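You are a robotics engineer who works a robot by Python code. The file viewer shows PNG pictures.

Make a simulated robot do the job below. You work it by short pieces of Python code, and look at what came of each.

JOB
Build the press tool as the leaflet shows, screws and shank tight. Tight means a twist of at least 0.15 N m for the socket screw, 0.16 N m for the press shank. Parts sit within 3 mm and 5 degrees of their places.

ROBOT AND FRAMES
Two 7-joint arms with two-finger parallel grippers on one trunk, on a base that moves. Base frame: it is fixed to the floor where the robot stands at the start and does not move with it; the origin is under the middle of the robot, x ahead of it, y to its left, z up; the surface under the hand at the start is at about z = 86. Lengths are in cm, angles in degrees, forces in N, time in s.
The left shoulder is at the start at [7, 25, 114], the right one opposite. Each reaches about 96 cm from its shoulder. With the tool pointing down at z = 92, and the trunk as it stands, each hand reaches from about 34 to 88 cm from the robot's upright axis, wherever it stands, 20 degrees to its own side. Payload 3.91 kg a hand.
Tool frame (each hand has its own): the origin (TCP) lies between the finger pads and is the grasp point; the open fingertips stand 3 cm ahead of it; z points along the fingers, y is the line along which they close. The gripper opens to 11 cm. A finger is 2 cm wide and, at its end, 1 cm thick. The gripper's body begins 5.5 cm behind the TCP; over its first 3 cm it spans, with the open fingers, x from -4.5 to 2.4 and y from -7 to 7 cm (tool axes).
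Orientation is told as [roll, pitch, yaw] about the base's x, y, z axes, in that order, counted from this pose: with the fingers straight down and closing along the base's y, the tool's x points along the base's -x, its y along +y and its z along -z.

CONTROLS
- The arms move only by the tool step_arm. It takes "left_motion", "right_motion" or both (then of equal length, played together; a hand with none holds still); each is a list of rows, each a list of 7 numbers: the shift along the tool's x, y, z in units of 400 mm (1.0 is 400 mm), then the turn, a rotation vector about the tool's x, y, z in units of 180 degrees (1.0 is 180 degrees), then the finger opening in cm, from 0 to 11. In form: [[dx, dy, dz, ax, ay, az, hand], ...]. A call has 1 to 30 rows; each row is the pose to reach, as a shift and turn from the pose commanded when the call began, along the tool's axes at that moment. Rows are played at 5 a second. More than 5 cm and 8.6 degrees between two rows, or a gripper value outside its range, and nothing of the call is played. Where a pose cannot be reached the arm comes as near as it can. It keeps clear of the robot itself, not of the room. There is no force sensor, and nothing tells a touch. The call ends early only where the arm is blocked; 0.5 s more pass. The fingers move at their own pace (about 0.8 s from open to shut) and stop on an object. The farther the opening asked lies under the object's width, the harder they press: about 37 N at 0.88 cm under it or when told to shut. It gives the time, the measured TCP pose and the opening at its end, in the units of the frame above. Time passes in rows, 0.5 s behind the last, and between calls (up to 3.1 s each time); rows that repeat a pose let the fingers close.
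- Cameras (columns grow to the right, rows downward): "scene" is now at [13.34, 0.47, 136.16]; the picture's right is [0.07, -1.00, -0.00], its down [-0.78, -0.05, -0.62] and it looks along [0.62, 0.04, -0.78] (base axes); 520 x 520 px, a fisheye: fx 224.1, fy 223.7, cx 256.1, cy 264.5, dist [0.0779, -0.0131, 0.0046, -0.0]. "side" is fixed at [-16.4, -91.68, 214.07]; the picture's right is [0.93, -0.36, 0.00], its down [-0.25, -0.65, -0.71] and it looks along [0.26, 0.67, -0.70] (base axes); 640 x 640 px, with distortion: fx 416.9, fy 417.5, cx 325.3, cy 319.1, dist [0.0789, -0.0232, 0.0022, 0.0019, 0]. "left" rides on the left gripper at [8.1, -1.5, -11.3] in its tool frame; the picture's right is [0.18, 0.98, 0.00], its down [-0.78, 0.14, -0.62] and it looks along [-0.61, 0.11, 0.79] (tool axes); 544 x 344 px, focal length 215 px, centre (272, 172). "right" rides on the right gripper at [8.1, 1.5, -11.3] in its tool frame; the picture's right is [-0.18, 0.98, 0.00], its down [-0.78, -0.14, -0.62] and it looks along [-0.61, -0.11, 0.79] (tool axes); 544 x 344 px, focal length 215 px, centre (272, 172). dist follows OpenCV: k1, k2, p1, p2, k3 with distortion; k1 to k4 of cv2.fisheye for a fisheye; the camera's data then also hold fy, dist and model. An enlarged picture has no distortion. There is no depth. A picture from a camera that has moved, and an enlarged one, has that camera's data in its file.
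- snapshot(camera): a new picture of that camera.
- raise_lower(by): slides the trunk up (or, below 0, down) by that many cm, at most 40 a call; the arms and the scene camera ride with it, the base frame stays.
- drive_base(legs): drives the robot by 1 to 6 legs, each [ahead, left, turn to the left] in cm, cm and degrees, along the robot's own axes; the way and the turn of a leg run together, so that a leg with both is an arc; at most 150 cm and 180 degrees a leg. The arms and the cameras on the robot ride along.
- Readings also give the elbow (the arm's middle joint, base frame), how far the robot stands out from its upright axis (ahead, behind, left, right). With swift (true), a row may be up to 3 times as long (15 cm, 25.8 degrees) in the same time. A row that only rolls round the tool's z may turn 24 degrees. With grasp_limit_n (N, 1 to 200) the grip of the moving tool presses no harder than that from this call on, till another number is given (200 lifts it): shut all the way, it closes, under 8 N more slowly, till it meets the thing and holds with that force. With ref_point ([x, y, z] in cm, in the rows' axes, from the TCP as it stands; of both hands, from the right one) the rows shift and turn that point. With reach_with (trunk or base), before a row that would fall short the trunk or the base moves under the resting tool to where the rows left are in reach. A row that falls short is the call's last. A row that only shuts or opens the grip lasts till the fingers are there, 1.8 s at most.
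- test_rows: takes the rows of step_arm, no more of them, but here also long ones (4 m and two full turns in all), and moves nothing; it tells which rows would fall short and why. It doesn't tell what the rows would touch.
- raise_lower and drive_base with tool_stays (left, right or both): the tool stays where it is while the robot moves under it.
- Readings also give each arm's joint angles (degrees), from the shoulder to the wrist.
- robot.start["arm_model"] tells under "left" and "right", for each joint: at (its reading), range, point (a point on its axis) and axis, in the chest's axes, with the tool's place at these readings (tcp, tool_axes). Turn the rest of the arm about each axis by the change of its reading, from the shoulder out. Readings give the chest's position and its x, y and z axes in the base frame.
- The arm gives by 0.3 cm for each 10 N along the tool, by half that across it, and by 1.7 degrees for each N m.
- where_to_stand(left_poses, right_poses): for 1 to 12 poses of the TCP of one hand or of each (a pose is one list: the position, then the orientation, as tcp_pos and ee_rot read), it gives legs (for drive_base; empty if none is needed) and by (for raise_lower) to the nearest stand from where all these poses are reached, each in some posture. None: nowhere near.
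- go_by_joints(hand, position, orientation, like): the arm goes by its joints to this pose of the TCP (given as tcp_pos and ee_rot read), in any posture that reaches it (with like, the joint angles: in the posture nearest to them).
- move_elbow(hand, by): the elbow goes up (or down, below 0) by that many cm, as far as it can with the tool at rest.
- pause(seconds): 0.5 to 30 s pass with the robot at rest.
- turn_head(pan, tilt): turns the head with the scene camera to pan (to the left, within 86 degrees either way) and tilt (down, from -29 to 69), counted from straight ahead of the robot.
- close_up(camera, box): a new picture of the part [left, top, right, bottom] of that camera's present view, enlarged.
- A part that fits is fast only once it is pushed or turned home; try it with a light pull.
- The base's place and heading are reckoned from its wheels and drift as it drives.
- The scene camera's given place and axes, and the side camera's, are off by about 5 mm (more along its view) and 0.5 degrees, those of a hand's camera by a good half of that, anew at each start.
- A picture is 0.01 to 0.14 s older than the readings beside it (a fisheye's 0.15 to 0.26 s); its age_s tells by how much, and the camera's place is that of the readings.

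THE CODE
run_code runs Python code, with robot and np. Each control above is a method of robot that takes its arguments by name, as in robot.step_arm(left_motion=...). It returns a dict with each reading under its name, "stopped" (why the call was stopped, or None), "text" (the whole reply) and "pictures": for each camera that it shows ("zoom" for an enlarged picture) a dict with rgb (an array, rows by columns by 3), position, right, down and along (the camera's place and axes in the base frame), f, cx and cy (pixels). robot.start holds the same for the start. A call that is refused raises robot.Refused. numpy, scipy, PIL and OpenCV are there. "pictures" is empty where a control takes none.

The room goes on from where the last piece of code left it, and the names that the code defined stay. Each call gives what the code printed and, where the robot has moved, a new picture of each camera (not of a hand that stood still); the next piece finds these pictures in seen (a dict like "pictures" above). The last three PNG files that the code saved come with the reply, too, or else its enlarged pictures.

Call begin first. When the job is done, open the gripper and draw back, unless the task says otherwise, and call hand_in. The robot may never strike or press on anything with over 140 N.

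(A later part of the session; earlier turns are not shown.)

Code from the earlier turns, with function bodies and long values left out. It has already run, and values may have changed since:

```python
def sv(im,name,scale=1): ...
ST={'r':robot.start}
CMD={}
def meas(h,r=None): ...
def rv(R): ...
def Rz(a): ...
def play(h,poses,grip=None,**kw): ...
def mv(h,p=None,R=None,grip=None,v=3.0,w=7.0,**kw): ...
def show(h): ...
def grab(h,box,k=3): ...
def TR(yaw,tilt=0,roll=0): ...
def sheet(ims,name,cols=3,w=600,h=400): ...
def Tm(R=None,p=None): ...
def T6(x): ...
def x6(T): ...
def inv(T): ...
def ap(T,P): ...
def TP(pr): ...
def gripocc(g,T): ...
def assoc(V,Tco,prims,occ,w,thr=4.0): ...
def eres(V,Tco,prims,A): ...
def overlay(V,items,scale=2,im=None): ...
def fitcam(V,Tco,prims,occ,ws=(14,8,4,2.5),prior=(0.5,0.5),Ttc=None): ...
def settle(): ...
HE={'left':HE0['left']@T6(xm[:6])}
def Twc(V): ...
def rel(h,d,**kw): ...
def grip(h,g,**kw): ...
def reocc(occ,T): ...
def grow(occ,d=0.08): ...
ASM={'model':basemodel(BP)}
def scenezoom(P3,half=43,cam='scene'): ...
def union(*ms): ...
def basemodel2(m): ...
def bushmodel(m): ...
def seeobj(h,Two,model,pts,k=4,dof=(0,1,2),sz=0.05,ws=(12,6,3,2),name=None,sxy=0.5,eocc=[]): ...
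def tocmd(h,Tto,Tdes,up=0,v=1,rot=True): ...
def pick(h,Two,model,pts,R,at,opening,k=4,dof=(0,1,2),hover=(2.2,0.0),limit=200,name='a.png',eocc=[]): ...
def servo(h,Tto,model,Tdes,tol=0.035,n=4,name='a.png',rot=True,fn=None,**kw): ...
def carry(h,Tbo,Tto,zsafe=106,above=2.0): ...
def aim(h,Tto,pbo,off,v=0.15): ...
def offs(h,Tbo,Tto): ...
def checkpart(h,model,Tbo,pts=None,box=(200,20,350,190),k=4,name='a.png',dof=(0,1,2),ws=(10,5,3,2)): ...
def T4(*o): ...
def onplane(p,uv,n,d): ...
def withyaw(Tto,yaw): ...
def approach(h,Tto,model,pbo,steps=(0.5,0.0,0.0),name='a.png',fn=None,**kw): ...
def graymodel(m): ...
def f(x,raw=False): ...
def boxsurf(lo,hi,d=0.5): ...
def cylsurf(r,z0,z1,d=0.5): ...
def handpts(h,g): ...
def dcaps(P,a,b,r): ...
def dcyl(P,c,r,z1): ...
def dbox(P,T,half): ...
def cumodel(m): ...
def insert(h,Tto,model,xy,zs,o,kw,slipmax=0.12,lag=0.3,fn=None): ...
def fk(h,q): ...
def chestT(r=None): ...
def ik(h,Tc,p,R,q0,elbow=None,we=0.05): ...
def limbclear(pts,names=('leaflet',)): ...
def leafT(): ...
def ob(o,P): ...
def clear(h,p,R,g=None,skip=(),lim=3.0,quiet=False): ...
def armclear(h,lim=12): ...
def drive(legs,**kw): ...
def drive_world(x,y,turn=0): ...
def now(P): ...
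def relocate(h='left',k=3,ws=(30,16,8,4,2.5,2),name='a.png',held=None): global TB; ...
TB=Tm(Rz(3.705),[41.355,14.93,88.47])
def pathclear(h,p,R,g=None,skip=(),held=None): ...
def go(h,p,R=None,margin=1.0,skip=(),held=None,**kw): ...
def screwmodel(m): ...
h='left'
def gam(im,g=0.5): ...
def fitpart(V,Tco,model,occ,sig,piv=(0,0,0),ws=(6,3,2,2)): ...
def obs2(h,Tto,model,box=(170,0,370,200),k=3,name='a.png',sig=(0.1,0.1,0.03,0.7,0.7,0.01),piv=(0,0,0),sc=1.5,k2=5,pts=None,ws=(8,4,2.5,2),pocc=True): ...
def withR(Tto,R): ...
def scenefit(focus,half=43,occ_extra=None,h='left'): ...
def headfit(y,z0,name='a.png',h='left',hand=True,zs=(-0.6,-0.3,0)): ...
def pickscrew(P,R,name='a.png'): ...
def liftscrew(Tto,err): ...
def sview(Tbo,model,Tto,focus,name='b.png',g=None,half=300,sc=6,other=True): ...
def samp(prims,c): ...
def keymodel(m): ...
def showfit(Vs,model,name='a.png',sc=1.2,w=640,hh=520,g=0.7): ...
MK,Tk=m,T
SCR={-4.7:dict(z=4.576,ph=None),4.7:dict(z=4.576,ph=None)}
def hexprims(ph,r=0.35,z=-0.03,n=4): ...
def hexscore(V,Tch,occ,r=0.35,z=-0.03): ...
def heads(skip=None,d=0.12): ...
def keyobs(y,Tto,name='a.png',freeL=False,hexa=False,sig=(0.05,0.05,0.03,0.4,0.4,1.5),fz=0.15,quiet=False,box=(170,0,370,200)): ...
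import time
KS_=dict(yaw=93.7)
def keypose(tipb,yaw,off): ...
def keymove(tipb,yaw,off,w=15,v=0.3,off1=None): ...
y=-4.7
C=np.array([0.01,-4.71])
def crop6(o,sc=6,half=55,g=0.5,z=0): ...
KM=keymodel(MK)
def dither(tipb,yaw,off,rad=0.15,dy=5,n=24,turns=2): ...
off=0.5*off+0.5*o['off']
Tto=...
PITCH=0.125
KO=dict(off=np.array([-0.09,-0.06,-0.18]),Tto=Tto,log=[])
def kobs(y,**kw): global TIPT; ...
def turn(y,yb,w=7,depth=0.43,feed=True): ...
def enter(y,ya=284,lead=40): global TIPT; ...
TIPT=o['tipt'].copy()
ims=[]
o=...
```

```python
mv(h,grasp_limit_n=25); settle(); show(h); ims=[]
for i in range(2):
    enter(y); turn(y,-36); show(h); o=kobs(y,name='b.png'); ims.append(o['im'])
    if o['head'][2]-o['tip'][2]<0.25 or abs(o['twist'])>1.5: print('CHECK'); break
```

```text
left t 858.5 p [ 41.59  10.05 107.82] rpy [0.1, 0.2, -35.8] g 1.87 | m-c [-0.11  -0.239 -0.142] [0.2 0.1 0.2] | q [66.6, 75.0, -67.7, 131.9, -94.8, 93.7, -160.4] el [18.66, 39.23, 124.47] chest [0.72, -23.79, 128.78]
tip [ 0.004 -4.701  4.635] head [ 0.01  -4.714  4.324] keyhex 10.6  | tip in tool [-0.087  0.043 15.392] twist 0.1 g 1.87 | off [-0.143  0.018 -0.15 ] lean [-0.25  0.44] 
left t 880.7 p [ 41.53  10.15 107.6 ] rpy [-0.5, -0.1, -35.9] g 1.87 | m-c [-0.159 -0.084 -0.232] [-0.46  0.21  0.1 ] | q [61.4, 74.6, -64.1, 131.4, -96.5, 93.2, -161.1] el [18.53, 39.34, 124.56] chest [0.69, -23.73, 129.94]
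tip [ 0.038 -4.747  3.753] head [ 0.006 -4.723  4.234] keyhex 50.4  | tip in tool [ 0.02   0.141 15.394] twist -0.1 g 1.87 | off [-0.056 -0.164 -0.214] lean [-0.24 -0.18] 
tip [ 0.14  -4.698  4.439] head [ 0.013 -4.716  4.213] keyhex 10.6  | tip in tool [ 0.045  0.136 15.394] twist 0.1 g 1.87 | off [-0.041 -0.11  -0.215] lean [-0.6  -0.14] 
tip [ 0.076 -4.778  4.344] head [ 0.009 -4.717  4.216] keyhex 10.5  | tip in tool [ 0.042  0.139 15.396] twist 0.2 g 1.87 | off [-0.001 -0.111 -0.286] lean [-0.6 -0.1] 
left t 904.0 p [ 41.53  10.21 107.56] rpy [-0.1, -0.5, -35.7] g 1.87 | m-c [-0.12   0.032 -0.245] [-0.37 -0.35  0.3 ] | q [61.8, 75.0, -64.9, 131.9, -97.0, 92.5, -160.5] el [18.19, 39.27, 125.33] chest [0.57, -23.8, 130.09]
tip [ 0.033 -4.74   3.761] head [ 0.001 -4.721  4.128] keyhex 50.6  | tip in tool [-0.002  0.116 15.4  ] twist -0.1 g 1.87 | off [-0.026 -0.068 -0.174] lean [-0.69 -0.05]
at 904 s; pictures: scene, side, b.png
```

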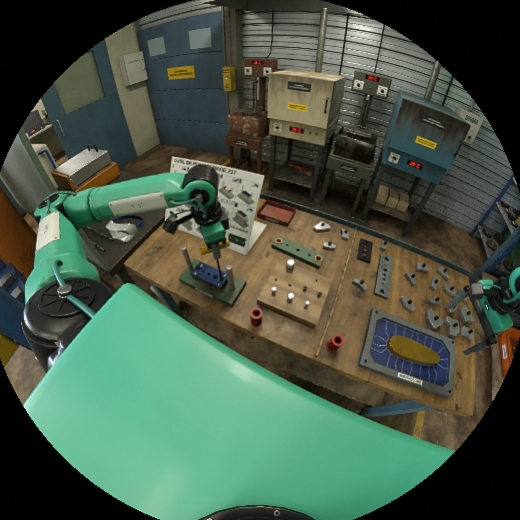

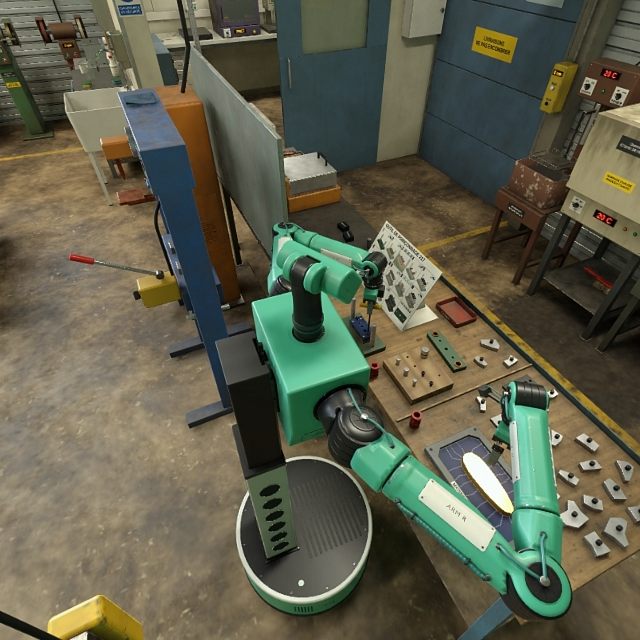

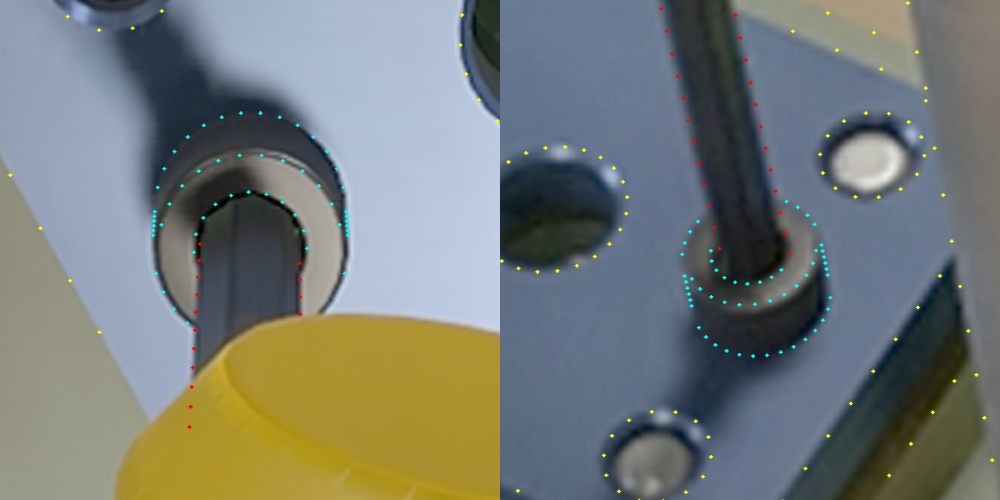

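```python
def lagyaw():
    p,R=meas(h); return rv(R@CMD[h][1].T)[2]
def step1(y,yaw,z):
    R=TR(yaw); play(h,[(ap(TB,[*SCR[y]['c'],z])-KO['off']-R@TIPT,R)]); KS_['yaw']=yaw
    return ST['r'][h+'_grip_width'],lagyaw()
def creep(y,zmin,step=8,dg=0.03,ymin=-36):
    g0=ST['r'][h+'_grip_width']; z0=SCR[y]['z']; y0=KS_['yaw']; log=[]
    while KS_['yaw']-step>=ymin:
        yaw=KS_['yaw']-step; g,lag=step1(y,yaw,max(zmin,z0-PITCH*(y0-yaw)/360)-0.42); log.append((round(yaw),g,round(float(lag),1)))
        if g>g0+dg or lag>0.75: print(log); return True
    print(log); return False
enter(y); hit=creep(y,4.02); settle(); show(h); o=kobs(y,name='b.png'); print(hit,o['byaw'])
```

```text
tip [ 0.006 -4.707  4.59 ] head [ 0.01  -4.717  4.111] keyhex 10.5  | tip in tool [ 0.01   0.118 15.396] twist 0.1 g 1.87 | off [-0.013 -0.041 -0.039] lean [-0.69 -0.11] 
[(236, 1.87, -0.1), (228, 1.87, -0.0), (220, 1.87, 0.2), (212, 1.87, -0.2), (204, 1.87, 0.2), (196, 1.87, 0.1), (188, 1.87, -0.2), (180, 1.87, -0.0), (172, 1.87, -0.2), (164, 1.87, 0.1), (156, 1.87, -0.1), (148, 1.87, 0.1), (140, 1.87, -0.1), (132, 1.87, 0.1), (124, 1.87, 0.0), (116, 1.87, -0.1), (108, 1.87, 0.0), (100, 1.87, -0.1), (92, 1.87, 0.1), (84, 1.87, 0.1), (76, 1.87, -0.0), (68, 1.87, 0.1), (60, 1.87, -0.1), (52, 1.87, -0.0), (44, 1.87, -0.1), (36, 1.87, -0.0), (28, 1.87, 0.1), (20, 1.87, 0.0), (12, 1.87, 0.3), (4, 1.87, -0.0), (-4, 1.87, -0.1), (-12, 1.87, 0.3), (-20, 1.87, 0.2), (-28, 1.87, 0.0), (-36, 1.87, -0.0)]
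left t 937.5 p [ 41.48  10.07 107.42] rpy [-0.2, -0.1, -36.0] g 1.87 | m-c [-0.148 -0.113 -0.169] [-0.22  0.04 -0.  ] | q [59.7, 74.5, -63.3, 131.6, -97.6, 92.9, -161.0] el [18.24, 38.85, 124.89] chest [0.54, -23.9, 130.4]
tip [ 0.031 -4.743  3.599] head [ 0.    -4.722  4.034] keyhex 50.2  | tip in tool [-0.03   0.188 15.399] twist -0.1 g 1.87 | off [-0.07  -0.118 -0.122] lean [-0.56 -0.31] 
False 3.6555287603315385
at 937 s; pictures: scene, side, b.png
```

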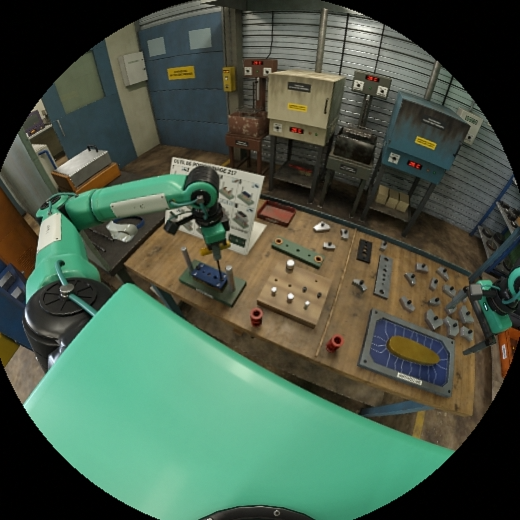

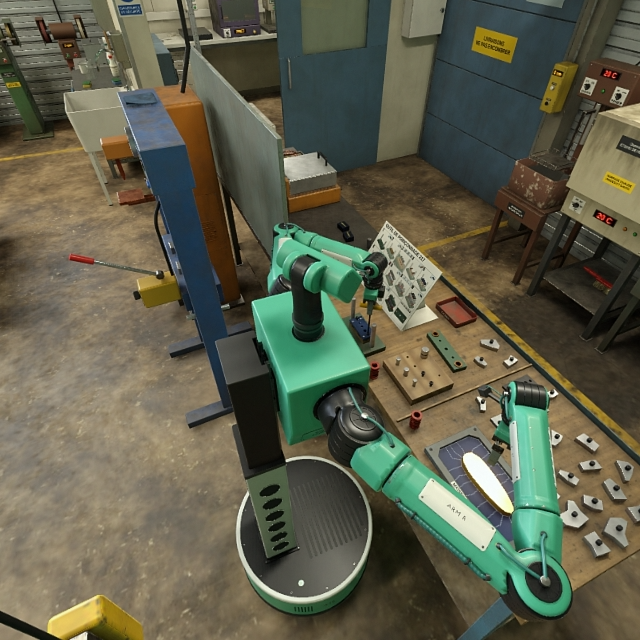

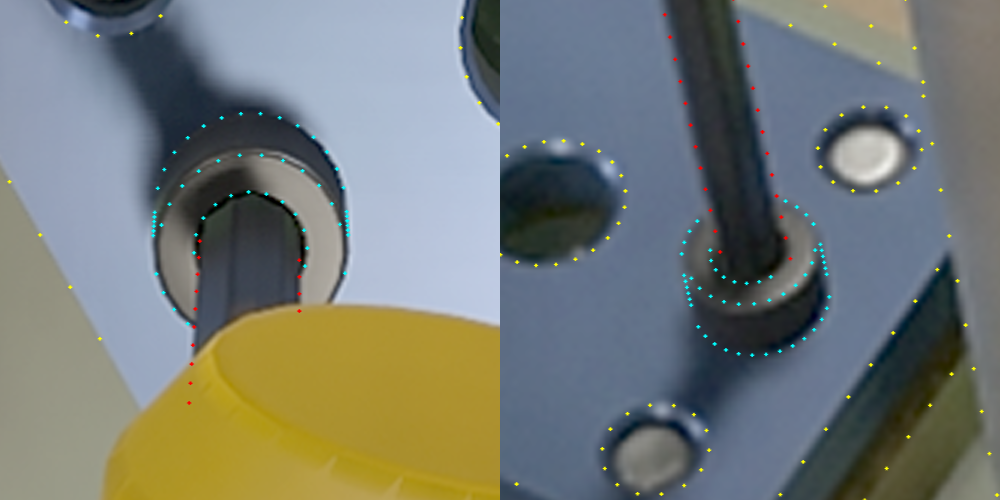

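```python
enter(y,lead=16); hit=creep(y,4.0,step=5); settle(); show(h); o=kobs(y,name='b.png'); print(hit,o['byaw'])
```

```text
tip [-0.166 -4.72   4.446] head [ 0.005 -4.715  4.032] keyhex 10.4  | tip in tool [ 0.015  0.116 15.4  ] twist 0.2 g 1.87 | off [-0.182 -0.075  0.043] lean [-0.49 -0.1 ] 
tip [-0.001 -4.668  4.185] head [ 0.003 -4.716  4.027] keyhex 10.4  | tip in tool [ 0.013  0.115 15.405] twist 0.3 g 1.87 | off [-0.121 -0.013 -0.086] lean [-0.47 -0.1 ] 
[(263, 1.87, 0.2), (258, 1.87, 0.3), (253, 1.87, 0.5), (248, 1.87, 0.1), (243, 1.87, 0.1), (238, 1.87, -0.1), (233, 1.87, 0.2), (228, 1.87, 0.3), (223, 1.87, 0.3), (218, 1.87, 0.0), (213, 1.87, 0.2), (208, 1.87, -0.0), (203, 1.87, -0.1), (198, 1.87, 0.4), (193, 1.87, -0.1), (188, 1.87, -0.0), (183, 1.87, 0.1), (178, 1.92, 0.0)]
left t 961.0 p [ 41.57  10.22 107.56] rpy [0.2, -0.1, 178.0] g 1.92 | m-c [-0.204 -0.155  0.044] [-0.2   0.11  0.  ] | q [54.3, 73.8, -58.1, 131.3, -98.7, 94.0, 52.4] el [18.4, 39.21, 124.49] chest [0.66, -23.87, 130.76]
tip [-0.227 -4.932  3.588] head [ 0.004 -4.719  3.978] keyhex 24.5  | tip in tool [-0.185  0.205 15.403] twist 0.2 g 1.92 | off [-0.135 -0.183 -0.055] lean [0.91 0.96] 
True 3.7021116596013046
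at 961 s; pictures: scene, left, side, b.png
```

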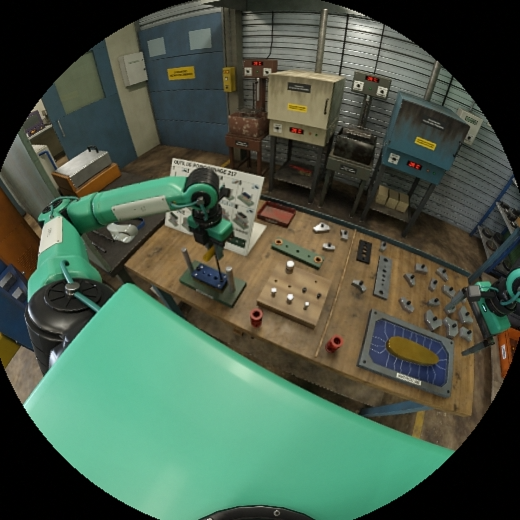

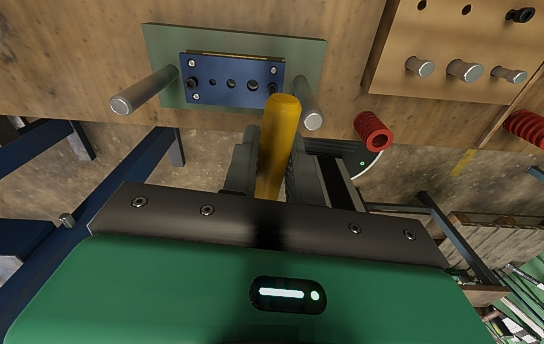

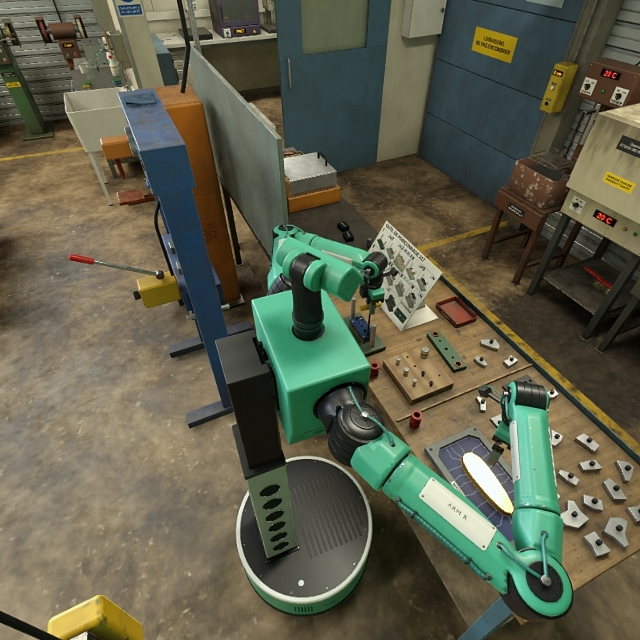

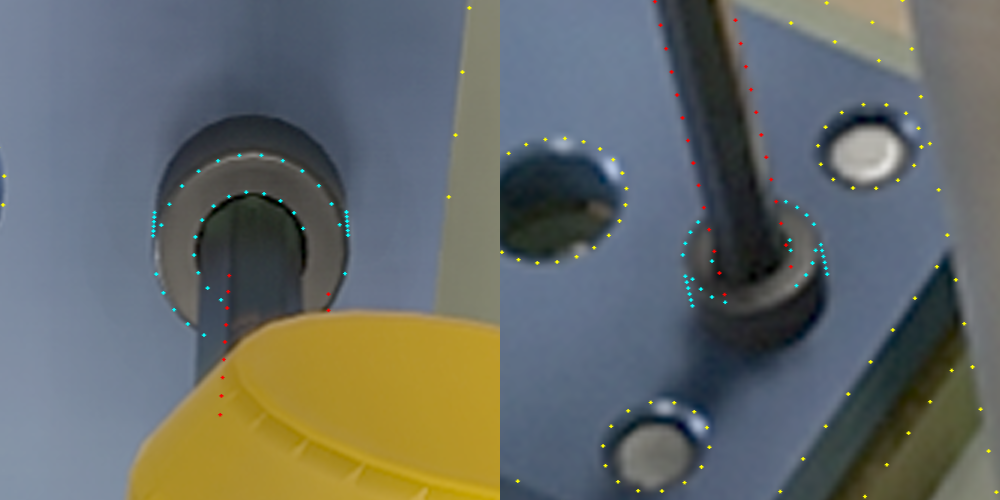

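```python
HDL=(KM[0][:1],KM[1])
def twist(name=None):
    V=grab(h,(225,70,345,205),4); T0=KO['Tto']; best=None
    for a in (0,4,8):
        Tcp,e,n,x=fitpart(V,inv(HE[h])@T0@Tm(Rz(a)),HDL,[],(0.15,0.15,0.1,0.3,1.0,5),ws=(14,8,4,2,2))
        r=None; sc=n/(e+0.3)
        if best is None or sc>best[0]: best=(sc,Tcp,e,n)
    T=HE[h]@best[1]; tw=np.degrees(np.arctan2(T[1,0],-T[0,0]))
    im=overlay(dict(V,rgb=gam(V['rgb'],0.7)),[(best[1],HDL[0],HDL[1]+gripocc(V['g'],T))],1)
    print('twist %.2f (%.2f/%d)'%(tw,best[2],best[3]),T[:3,3],'g',V['g'],'lag %.2f'%lagyaw()); return tw,im
ims=[twist()[1]]
for i in range(3):
    print(KS_['yaw']-3,step1(y,KS_['yaw']-3,3.6)); settle(); tw,im=twist(); ims.append(im)
    if ST['r'][h+'_grip_width']>2.05: break
sheet(ims,'a.png',4,480,540)
```

```text
twist 0.14 (0.24/51) [ 0.037 -0.04  -0.009] g 1.92 lag 0.00
175.0 (1.92, np.float64(0.10017440600132649))
twist 0.21 (0.44/52) [ 0.029 -0.033  0.024] g 1.92 lag 0.00
172.0 (1.92, np.float64(0.10034886277242325))
twist 0.20 (0.37/53) [ 0.033 -0.037  0.006] g 1.92 lag 0.10
169.0 (1.92, np.float64(0.30034845661599785))
twist 0.18 (0.37/54) [ 0.04  -0.043 -0.018] g 1.92 lag 0.20
at 964 s; pictures: scene, left, side, a.png
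```

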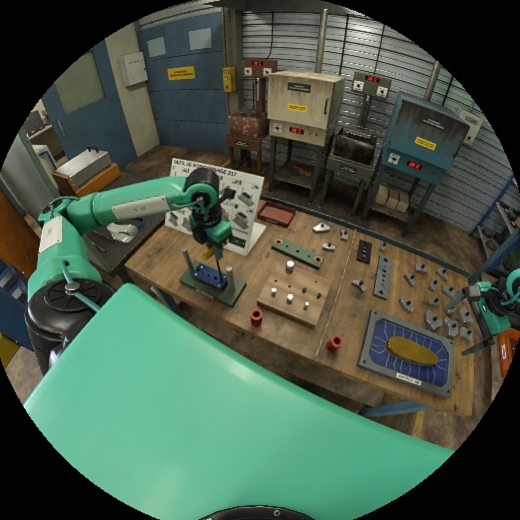

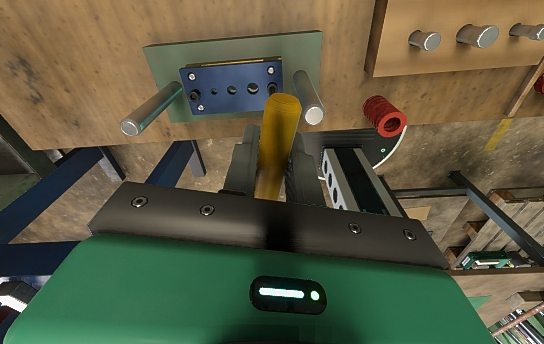

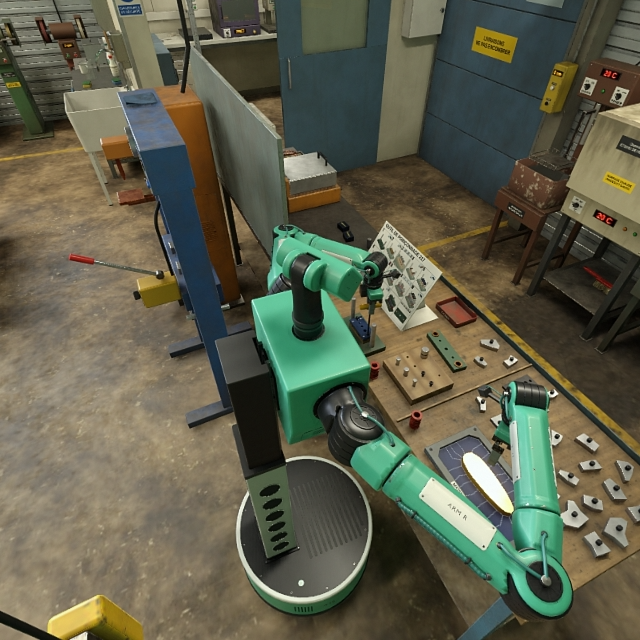

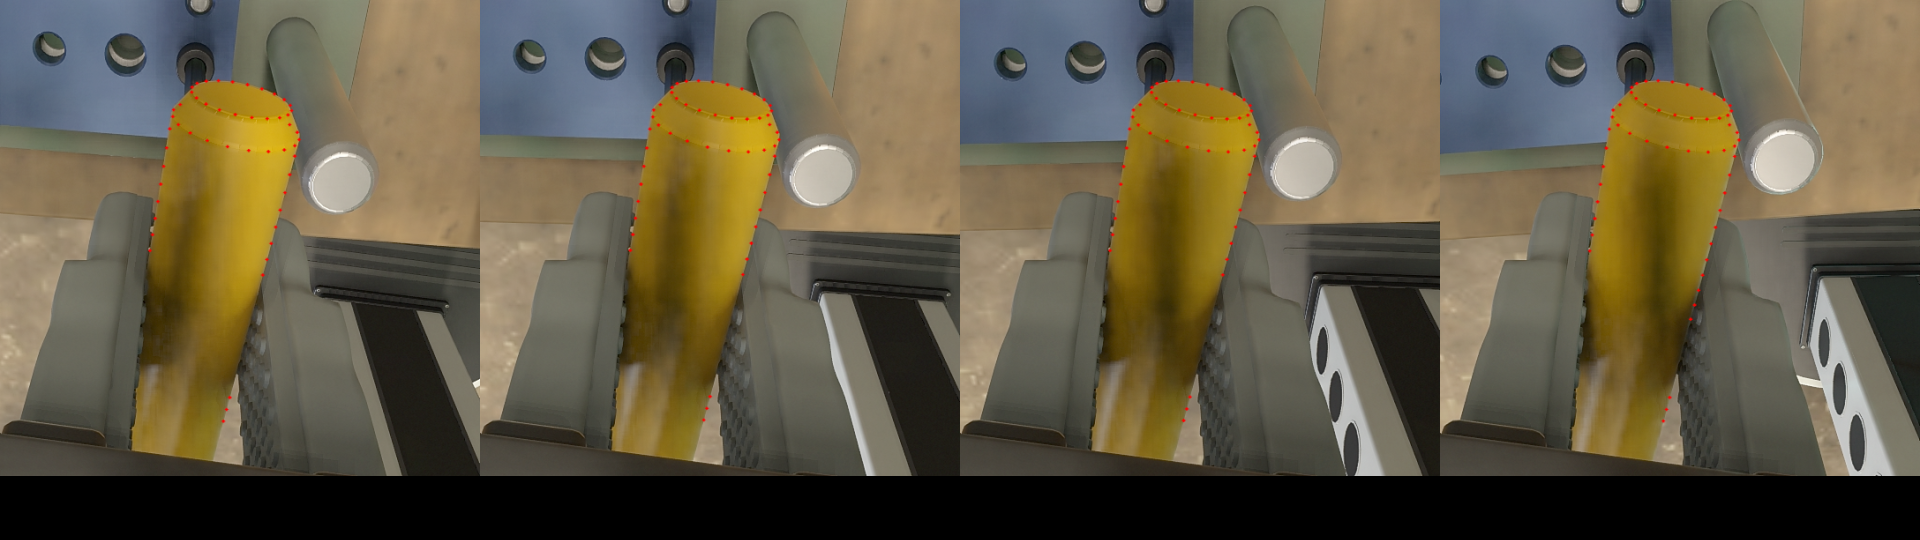

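```python
def twist(quiet=False):
    V=grab(h,(225,70,345,205),3); T0=KO.get('Th',KO['Tto'])
    Tcp,e,n,x=fitpart(V,inv(HE[h])@T0,HDL,[],(0.15,0.15,0.1,0.3,1.0,5),ws=(14,8,4,2,2))
    T=HE[h]@Tcp; tw=np.degrees(np.arctan2(T[1,0],-T[0,0]))
    im=overlay(dict(V,rgb=gam(V['rgb'],0.7)),[(Tcp,HDL[0],HDL[1]+gripocc(V['g'],T))],1.3)
    if not quiet: print('yaw %.0f twist %.2f (%.2f/%d)'%(KS_['yaw'],tw,e,n),T[:3,3],'g',V['g'],'lag %.2f'%lagyaw())
    return tw,im
t0=time.time(); ims=[]
while KS_['yaw']>80 and time.time()-t0<150:
    step1(y,KS_['yaw']-5,3.58); tw,im=twist(); ims.append(im)
    if abs(tw)>2.0: break
sheet(ims[-3:],'a.png',3,480,540)
```

```text
yaw 164 twist 0.28 (0.30/56) [ 0.045 -0.043 -0.019] g 1.92 lag -0.00
yaw 159 twist 0.39 (0.44/56) [ 0.037 -0.044 -0.013] g 1.92 lag 0.00
yaw 154 twist 0.47 (0.35/56) [ 0.047 -0.045 -0.031] g 1.92 lag 0.00
yaw 149 twist 0.74 (0.33/54) [ 0.049 -0.043 -0.032] g 1.91 lag 0.10
yaw 144 twist 0.81 (0.29/54) [ 0.044 -0.042 -0.026] g 1.91 lag 0.30
yaw 139 twist 0.81 (0.28/53) [ 0.044 -0.041 -0.028] g 1.91 lag 0.50
yaw 134 twist 0.94 (0.35/55) [ 0.047 -0.043 -0.03 ] g 1.92 lag 0.50
yaw 129 twist 1.42 (0.30/55) [ 0.047 -0.039 -0.035] g 1.94 lag 0.60
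yaw 124 twist 6.54 (0.33/59) [ 0.067 -0.021 -0.019] g 2.11 lag 0.50
at 969 s; pictures: scene, left, side, a.png
```

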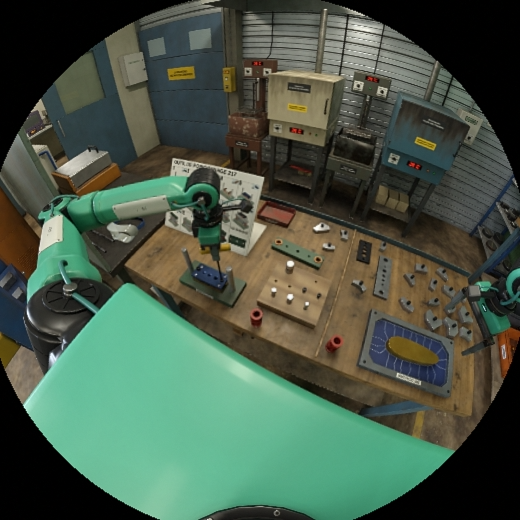

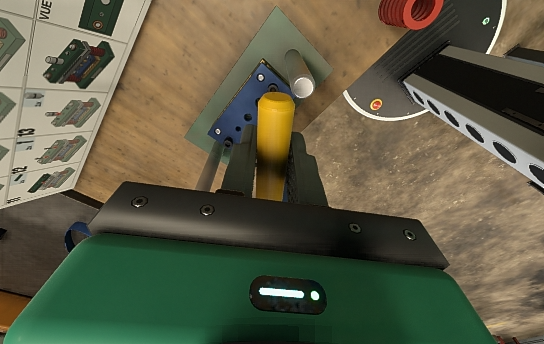

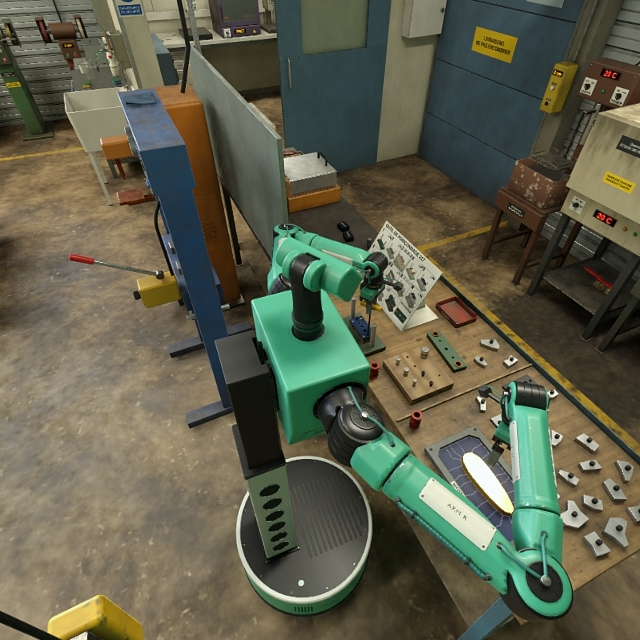

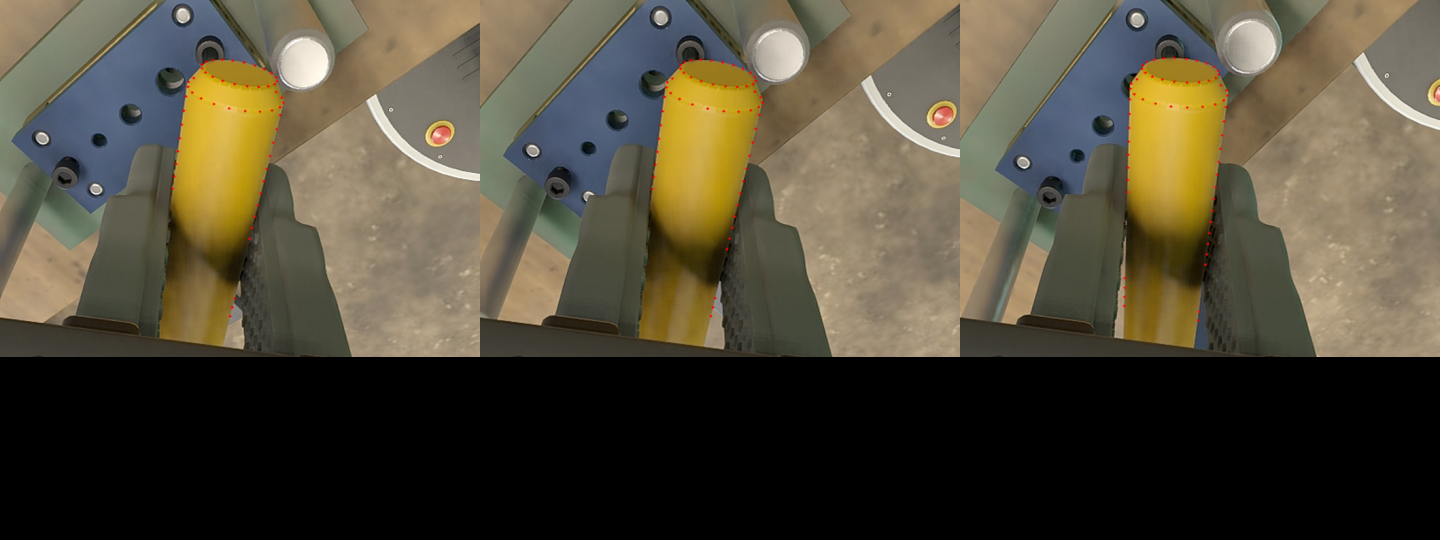

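```python
step1(y,KS_['yaw']+7,3.62); settle(); twist()
keymove([*SCR[y]['c'],4.8],KS_['yaw'],KO['off'],v=0.15); mv(h,grasp_limit_n=200); keymove([*SCR[y]['c'],6.5],KS_['yaw'],KO['off'],v=0.5)
KO['Tto']=Tto.copy(); 
def keyrefit():
    """key in the hand, over a plain ground"""
    global TIPT
    V=grab(h,(215,60,335,205),4); best=None
    for dx in (-1,0,1):
        for dy in (-1,0,1):
            Tcp,e,n,x=fitpart(V,inv(HE[h])@KO['Tto']@T6([0,0,0,dx*0.7,dy*0.7,0]),KM,[],(0.1,0.1,0.1,1,1,1),ws=(8,4,2,2))
            A=assoc(V,Tcp,KM[0],KM[1]+gripocc(V['g'],HE[h]@Tcp),2,3); r=eres(V,Tcp,KM[0],A); sc=(np.exp(-(r/0.6)**2)*A['wt']*(1+2*(A['I']>0))).sum()
            if best is None or sc>best[0]: best=(sc,Tcp)
    KO['Tto']=HE[h]@best[1]; TIPT=ap(KO['Tto'],[0,0,-MK['L']]); print('tip in tool',TIPT,best[0])
    sv(overlay(dict(V,rgb=gam(V['rgb'],0.7)),[(best[1],KM[0],KM[1]+gripocc(V['g'],KO['Tto']))],1.5),'c.png')
keyrefit(); o=kobs(y,hexa=True,name='a.png'); print(o['byaw'])
y=4.7; SCR[y]['c']=np.array([0.01,4.69])
keymove([*SCR[y]['c'],6.5],284,KO['off'],v=1,w=15); show(h); armclear(h); o=kobs(y,hexa=True,name='b.png')
```

```text
yaw 131 twist 0.66 (0.32/53) [ 0.117 -0.04  -0.02 ] g 1.92 lag -0.20
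tip in tool [-0.133  0.022 15.374] 20.607225084607556
tip [ 0.202 -4.54   7.225] head [ 0.012 -4.706  3.956] keyhex 38.9 hex 40.5/41/0.13 | tip in tool [-0.253  0.061 15.372] twist 1.4 g 0.0 | off [ 0.2   -0.08   0.631] lean [ 0.12 -0.62] 
3.66516293971908
Traceback (most recent call last):
  File "code131", line 17, in <module>
    keymove([*SCR[y]['c'],6.5],284,KO['off'],v=1,w=15); show(h); armclear(h); o=kobs(y,hexa=True,name='b.png')
    ~~~~~~~^^^^^^^^^^^^^^^^^^^^^^^^^^^^^^^^^^^^^^^^^^^
  File "code118", line 18, in keymove
    for i in range(0,n,m): play(h,P[i:i+m]); KS_['yaw']=y0+(yaw-y0)*min(n,i+m)/n
                           ~~~~^^^^^^^^^^^^
  File "code6", line 30, in play
    r=upd(robot.step_arm(**{h+'_motion':mkrows(h,ch,[GRIP[h]]*len(ch))},**kw))
          ~~~~~~~~~~~~~~^^^^^^^^^^^^^^^^^^^^^^^^^^^^^^^^^^^^^^^^^^^^^^^^^^^^^
Refused: row 1 steps farther than a row can; nothing moved
at 975 s; pictures: scene, left, side, c.png, a.png
```

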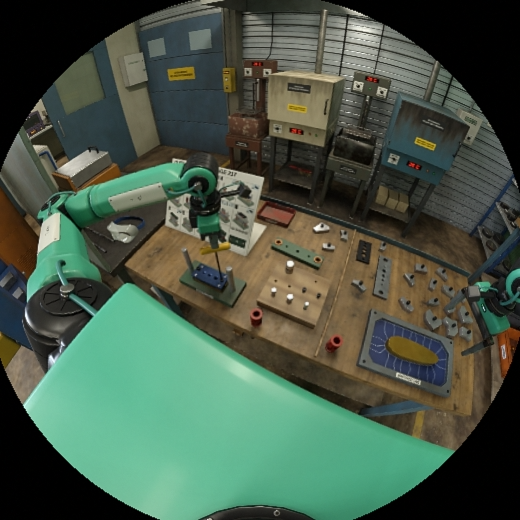

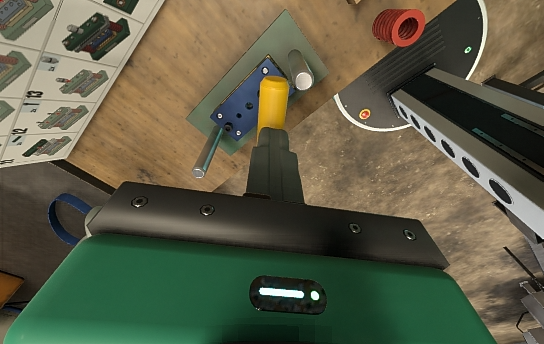

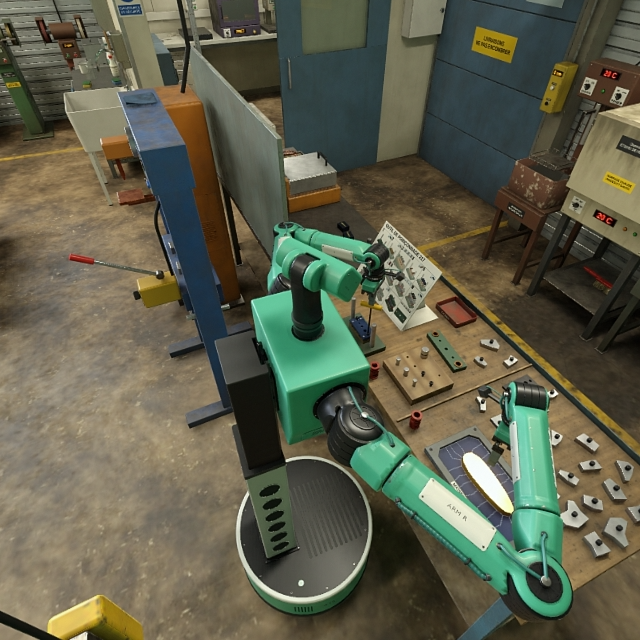

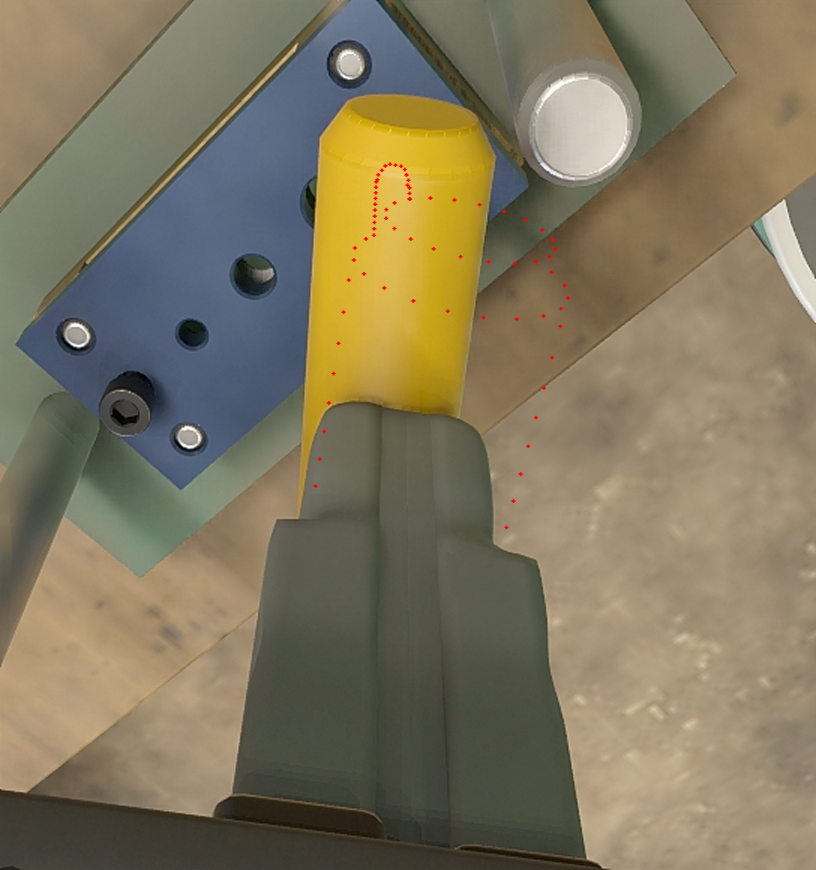

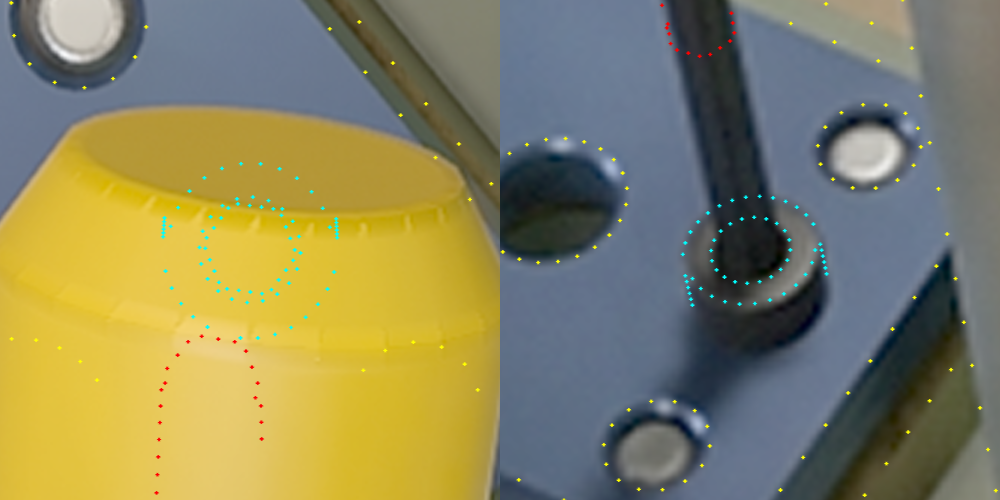

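```python
show(h); print(ST['r']['text'][-600:])
W=scenezoom(ap(TB,[0,-4.7,13]),half=60); sv(gam(W['rgb'],0.7),'a.png',2)
W2=scenezoom(ap(TB,[0,-4.7,20]),half=28); sv(gam(W2['rgb'],0.7),'b.png',2)
V=grab(h,(215,60,335,205),4)
T0=inv(TP(meas(h)))@TB@Tm(Rz(131-3.7),[0,-4.7,3.55+15.33]); print('if upright',T0[:3,3])
sv(overlay(dict(V,rgb=gam(V['rgb'],0.7)),[(inv(HE[h])@T0,KM[0],KM[1])],1.5),'c.png')
```

```text
left t 975.4 p [ 41.8   10.13 111.1 ] rpy [-0.5, 0.2, 131.1] g 0.0 | m-c [-0.062 -0.211  0.664] [ 0.18 -0.51  0.1 ] | q [59.5, 73.6, -57.3, 131.5, -94.7, 97.6, 6.3] el [18.98, 38.98, 125.46] chest [0.54, -23.89, 130.91]
 131.1]
left_grip_width: 0.0
left_joint angles: [59.5, 73.6, -57.3, 131.5, -94.7, 97.6, 6.3]
left_elbow: [18.98, 38.98, 125.46]
right_tcp_pos: [47.85, -55.15, 112.8]
right_ee_rot: [0.1, -0.3, -60.1]
right_grip_width: 11.02
right_joint angles: [75.2, 64.9, -70.6, 122.2, -92.5, 98.3, -63.8]
right_elbow: [25.55, -84.08, 126.87]
trunk travel left (down, up): [-74.1, 19.9]
robot x, y, heading: [0.27, -23.63, -0.4]
stands out: [54.2, 29.0, 70.7, 68.3]
chest position: [0.54, -23.89, 130.91]
chest axes: [[1.0, 0.0013, -0.002], [-0.0013, 1.0, 0.0007], [0.002, -0.0007, 1.0]]
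head pan, tilt: [30.0, 52.0]
if upright [-0.189  0.067  3.749]
at 975 s; pictures: a.png, b.png, c.png
```

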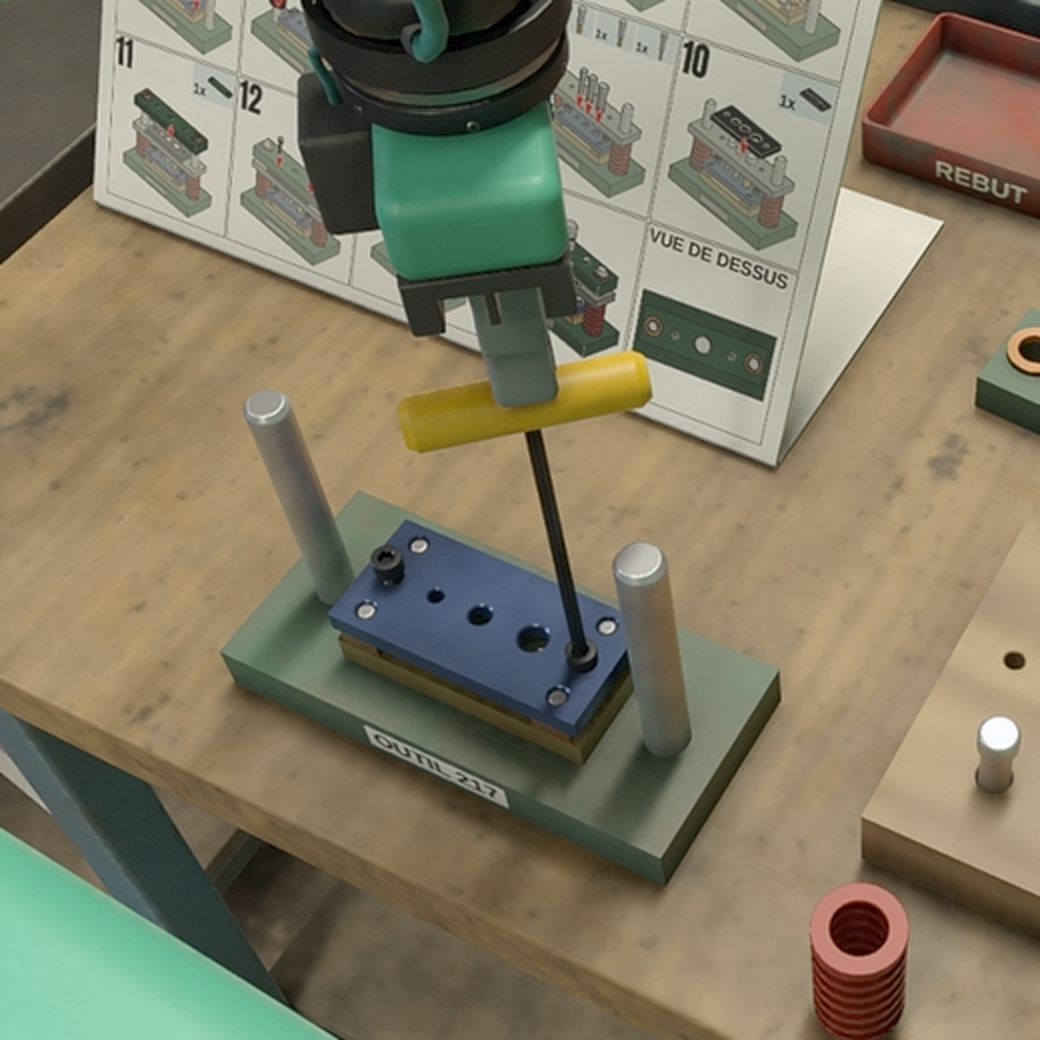

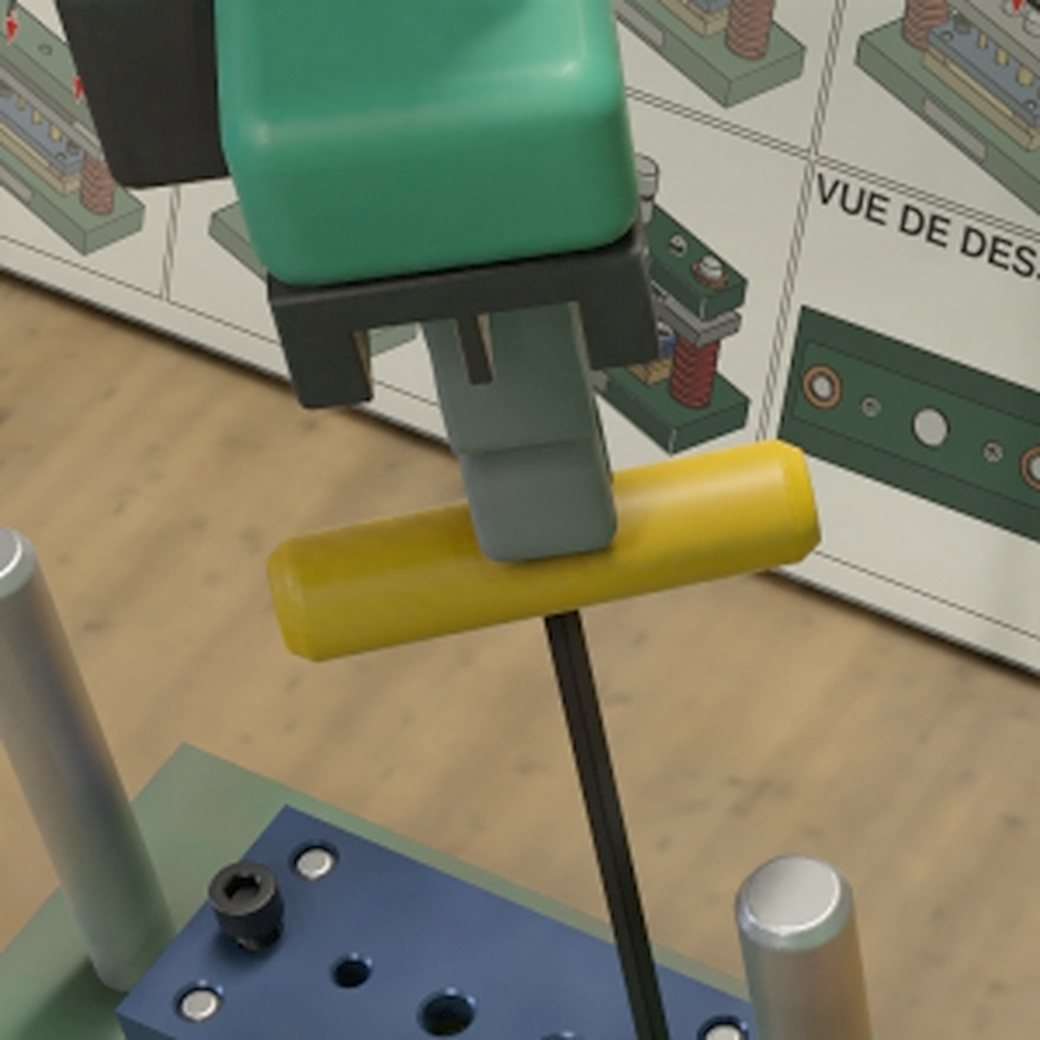

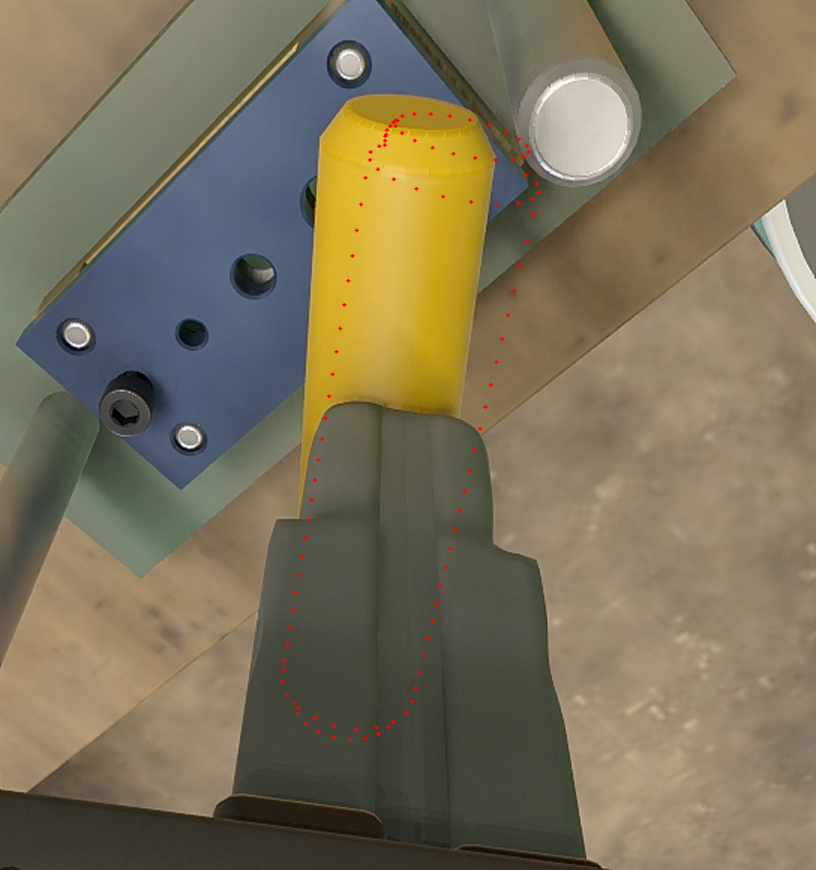

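```python
y=-4.7
rel(h,[0,0,1.15],v=0.15); settle(); show(h)
print(grip(h,5.0)); show(h)
V=grab(h,(200,50,350,205),3)
Tcb,e2,n2,_=fitcam(V,inv(Twc(V))@TB,ASM['model'][0],ASM['model'][1]+heads()+grow(reocc(KM[1],inv(Tm(Rz(131-3.7),[0,-4.7,18.88]))),0.8),ws=(8,4,2),prior=(0.3,0.05),Ttc=HE[h])
Tbk=Tm(Rz(131-3.7),[0,-4.7,18.88]); best=None
for a in(-3,0,3):
    for b in (-1.5,0,1.5):
        Tcp,e,n,x=fitpart(V,Tcb@Tbk@Tm(p=[0,0,-15.33])@T6([0,0,0,a,b,0])@Tm(p=[0,0,15.33]),HDL,[],(0.02,0.02,0.05,3,3,5),piv=(0,0,-15.33),ws=(16,10,5,3,2))
        A=assoc(V,Tcp,HDL[0],HDL[1]+gripocc(V['g'],HE[h]@Tcp),2,3); sc=(np.exp(-(eres(V,Tcp,HDL[0],A)/0.6)**2)*A['wt']).sum()
        if best is None or sc>best[0]: best=(sc,Tcp)
Tcp=best[1]; print(best[0],'in base',x6(inv(Tcb)@Tcp),'lean',(inv(Tcb)@Tcp)[:2,2]*57.3,'in tool',(HE[h]@Tcp)[:3,3])
sv(overlay(dict(V,rgb=gam(V['rgb'],0.7)),[(Tcp,KM[0],KM[1]+gripocc(V['g'],HE[h]@Tcp))],1.7),'a.png')
W=scenezoom(ap(TB,[0,-4.7,13]),half=60); sv(gam(W['rgb'],0.7),'b.png',1.5)
```

```text
left t 978.0 p [ 41.78  10.13 111.46] rpy [0.2, 0.1, 131.2] g 0.0 | m-c [-0.082 -0.211 -0.126] [-0.21  0.08  0.2 ] | q [60.0, 73.7, -56.9, 131.5, -93.5, 98.2, 6.2] el [18.87, 39.02, 125.37] chest [0.68, -23.85, 130.85]
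5.03
left t 979.0 p [ 41.82  10.23 111.58] rpy [0.0, 0.0, 131.1] g 5.03 | m-c [-0.042 -0.111 -0.006] [0.  0.  0.1] | q [60.0, 73.6, -56.9, 131.4, -93.4, 98.3, 6.2] el [18.97, 39.35, 125.44] chest [0.68, -23.85, 130.85]
55.39986064244918 in base [  0.572  -4.406  18.806   1.922   2.372 132.705] lean [2.144 1.109] in tool [-0.035 -0.499  4.117]
at 979 s; pictures: scene, left, side, a.png, b.png
```

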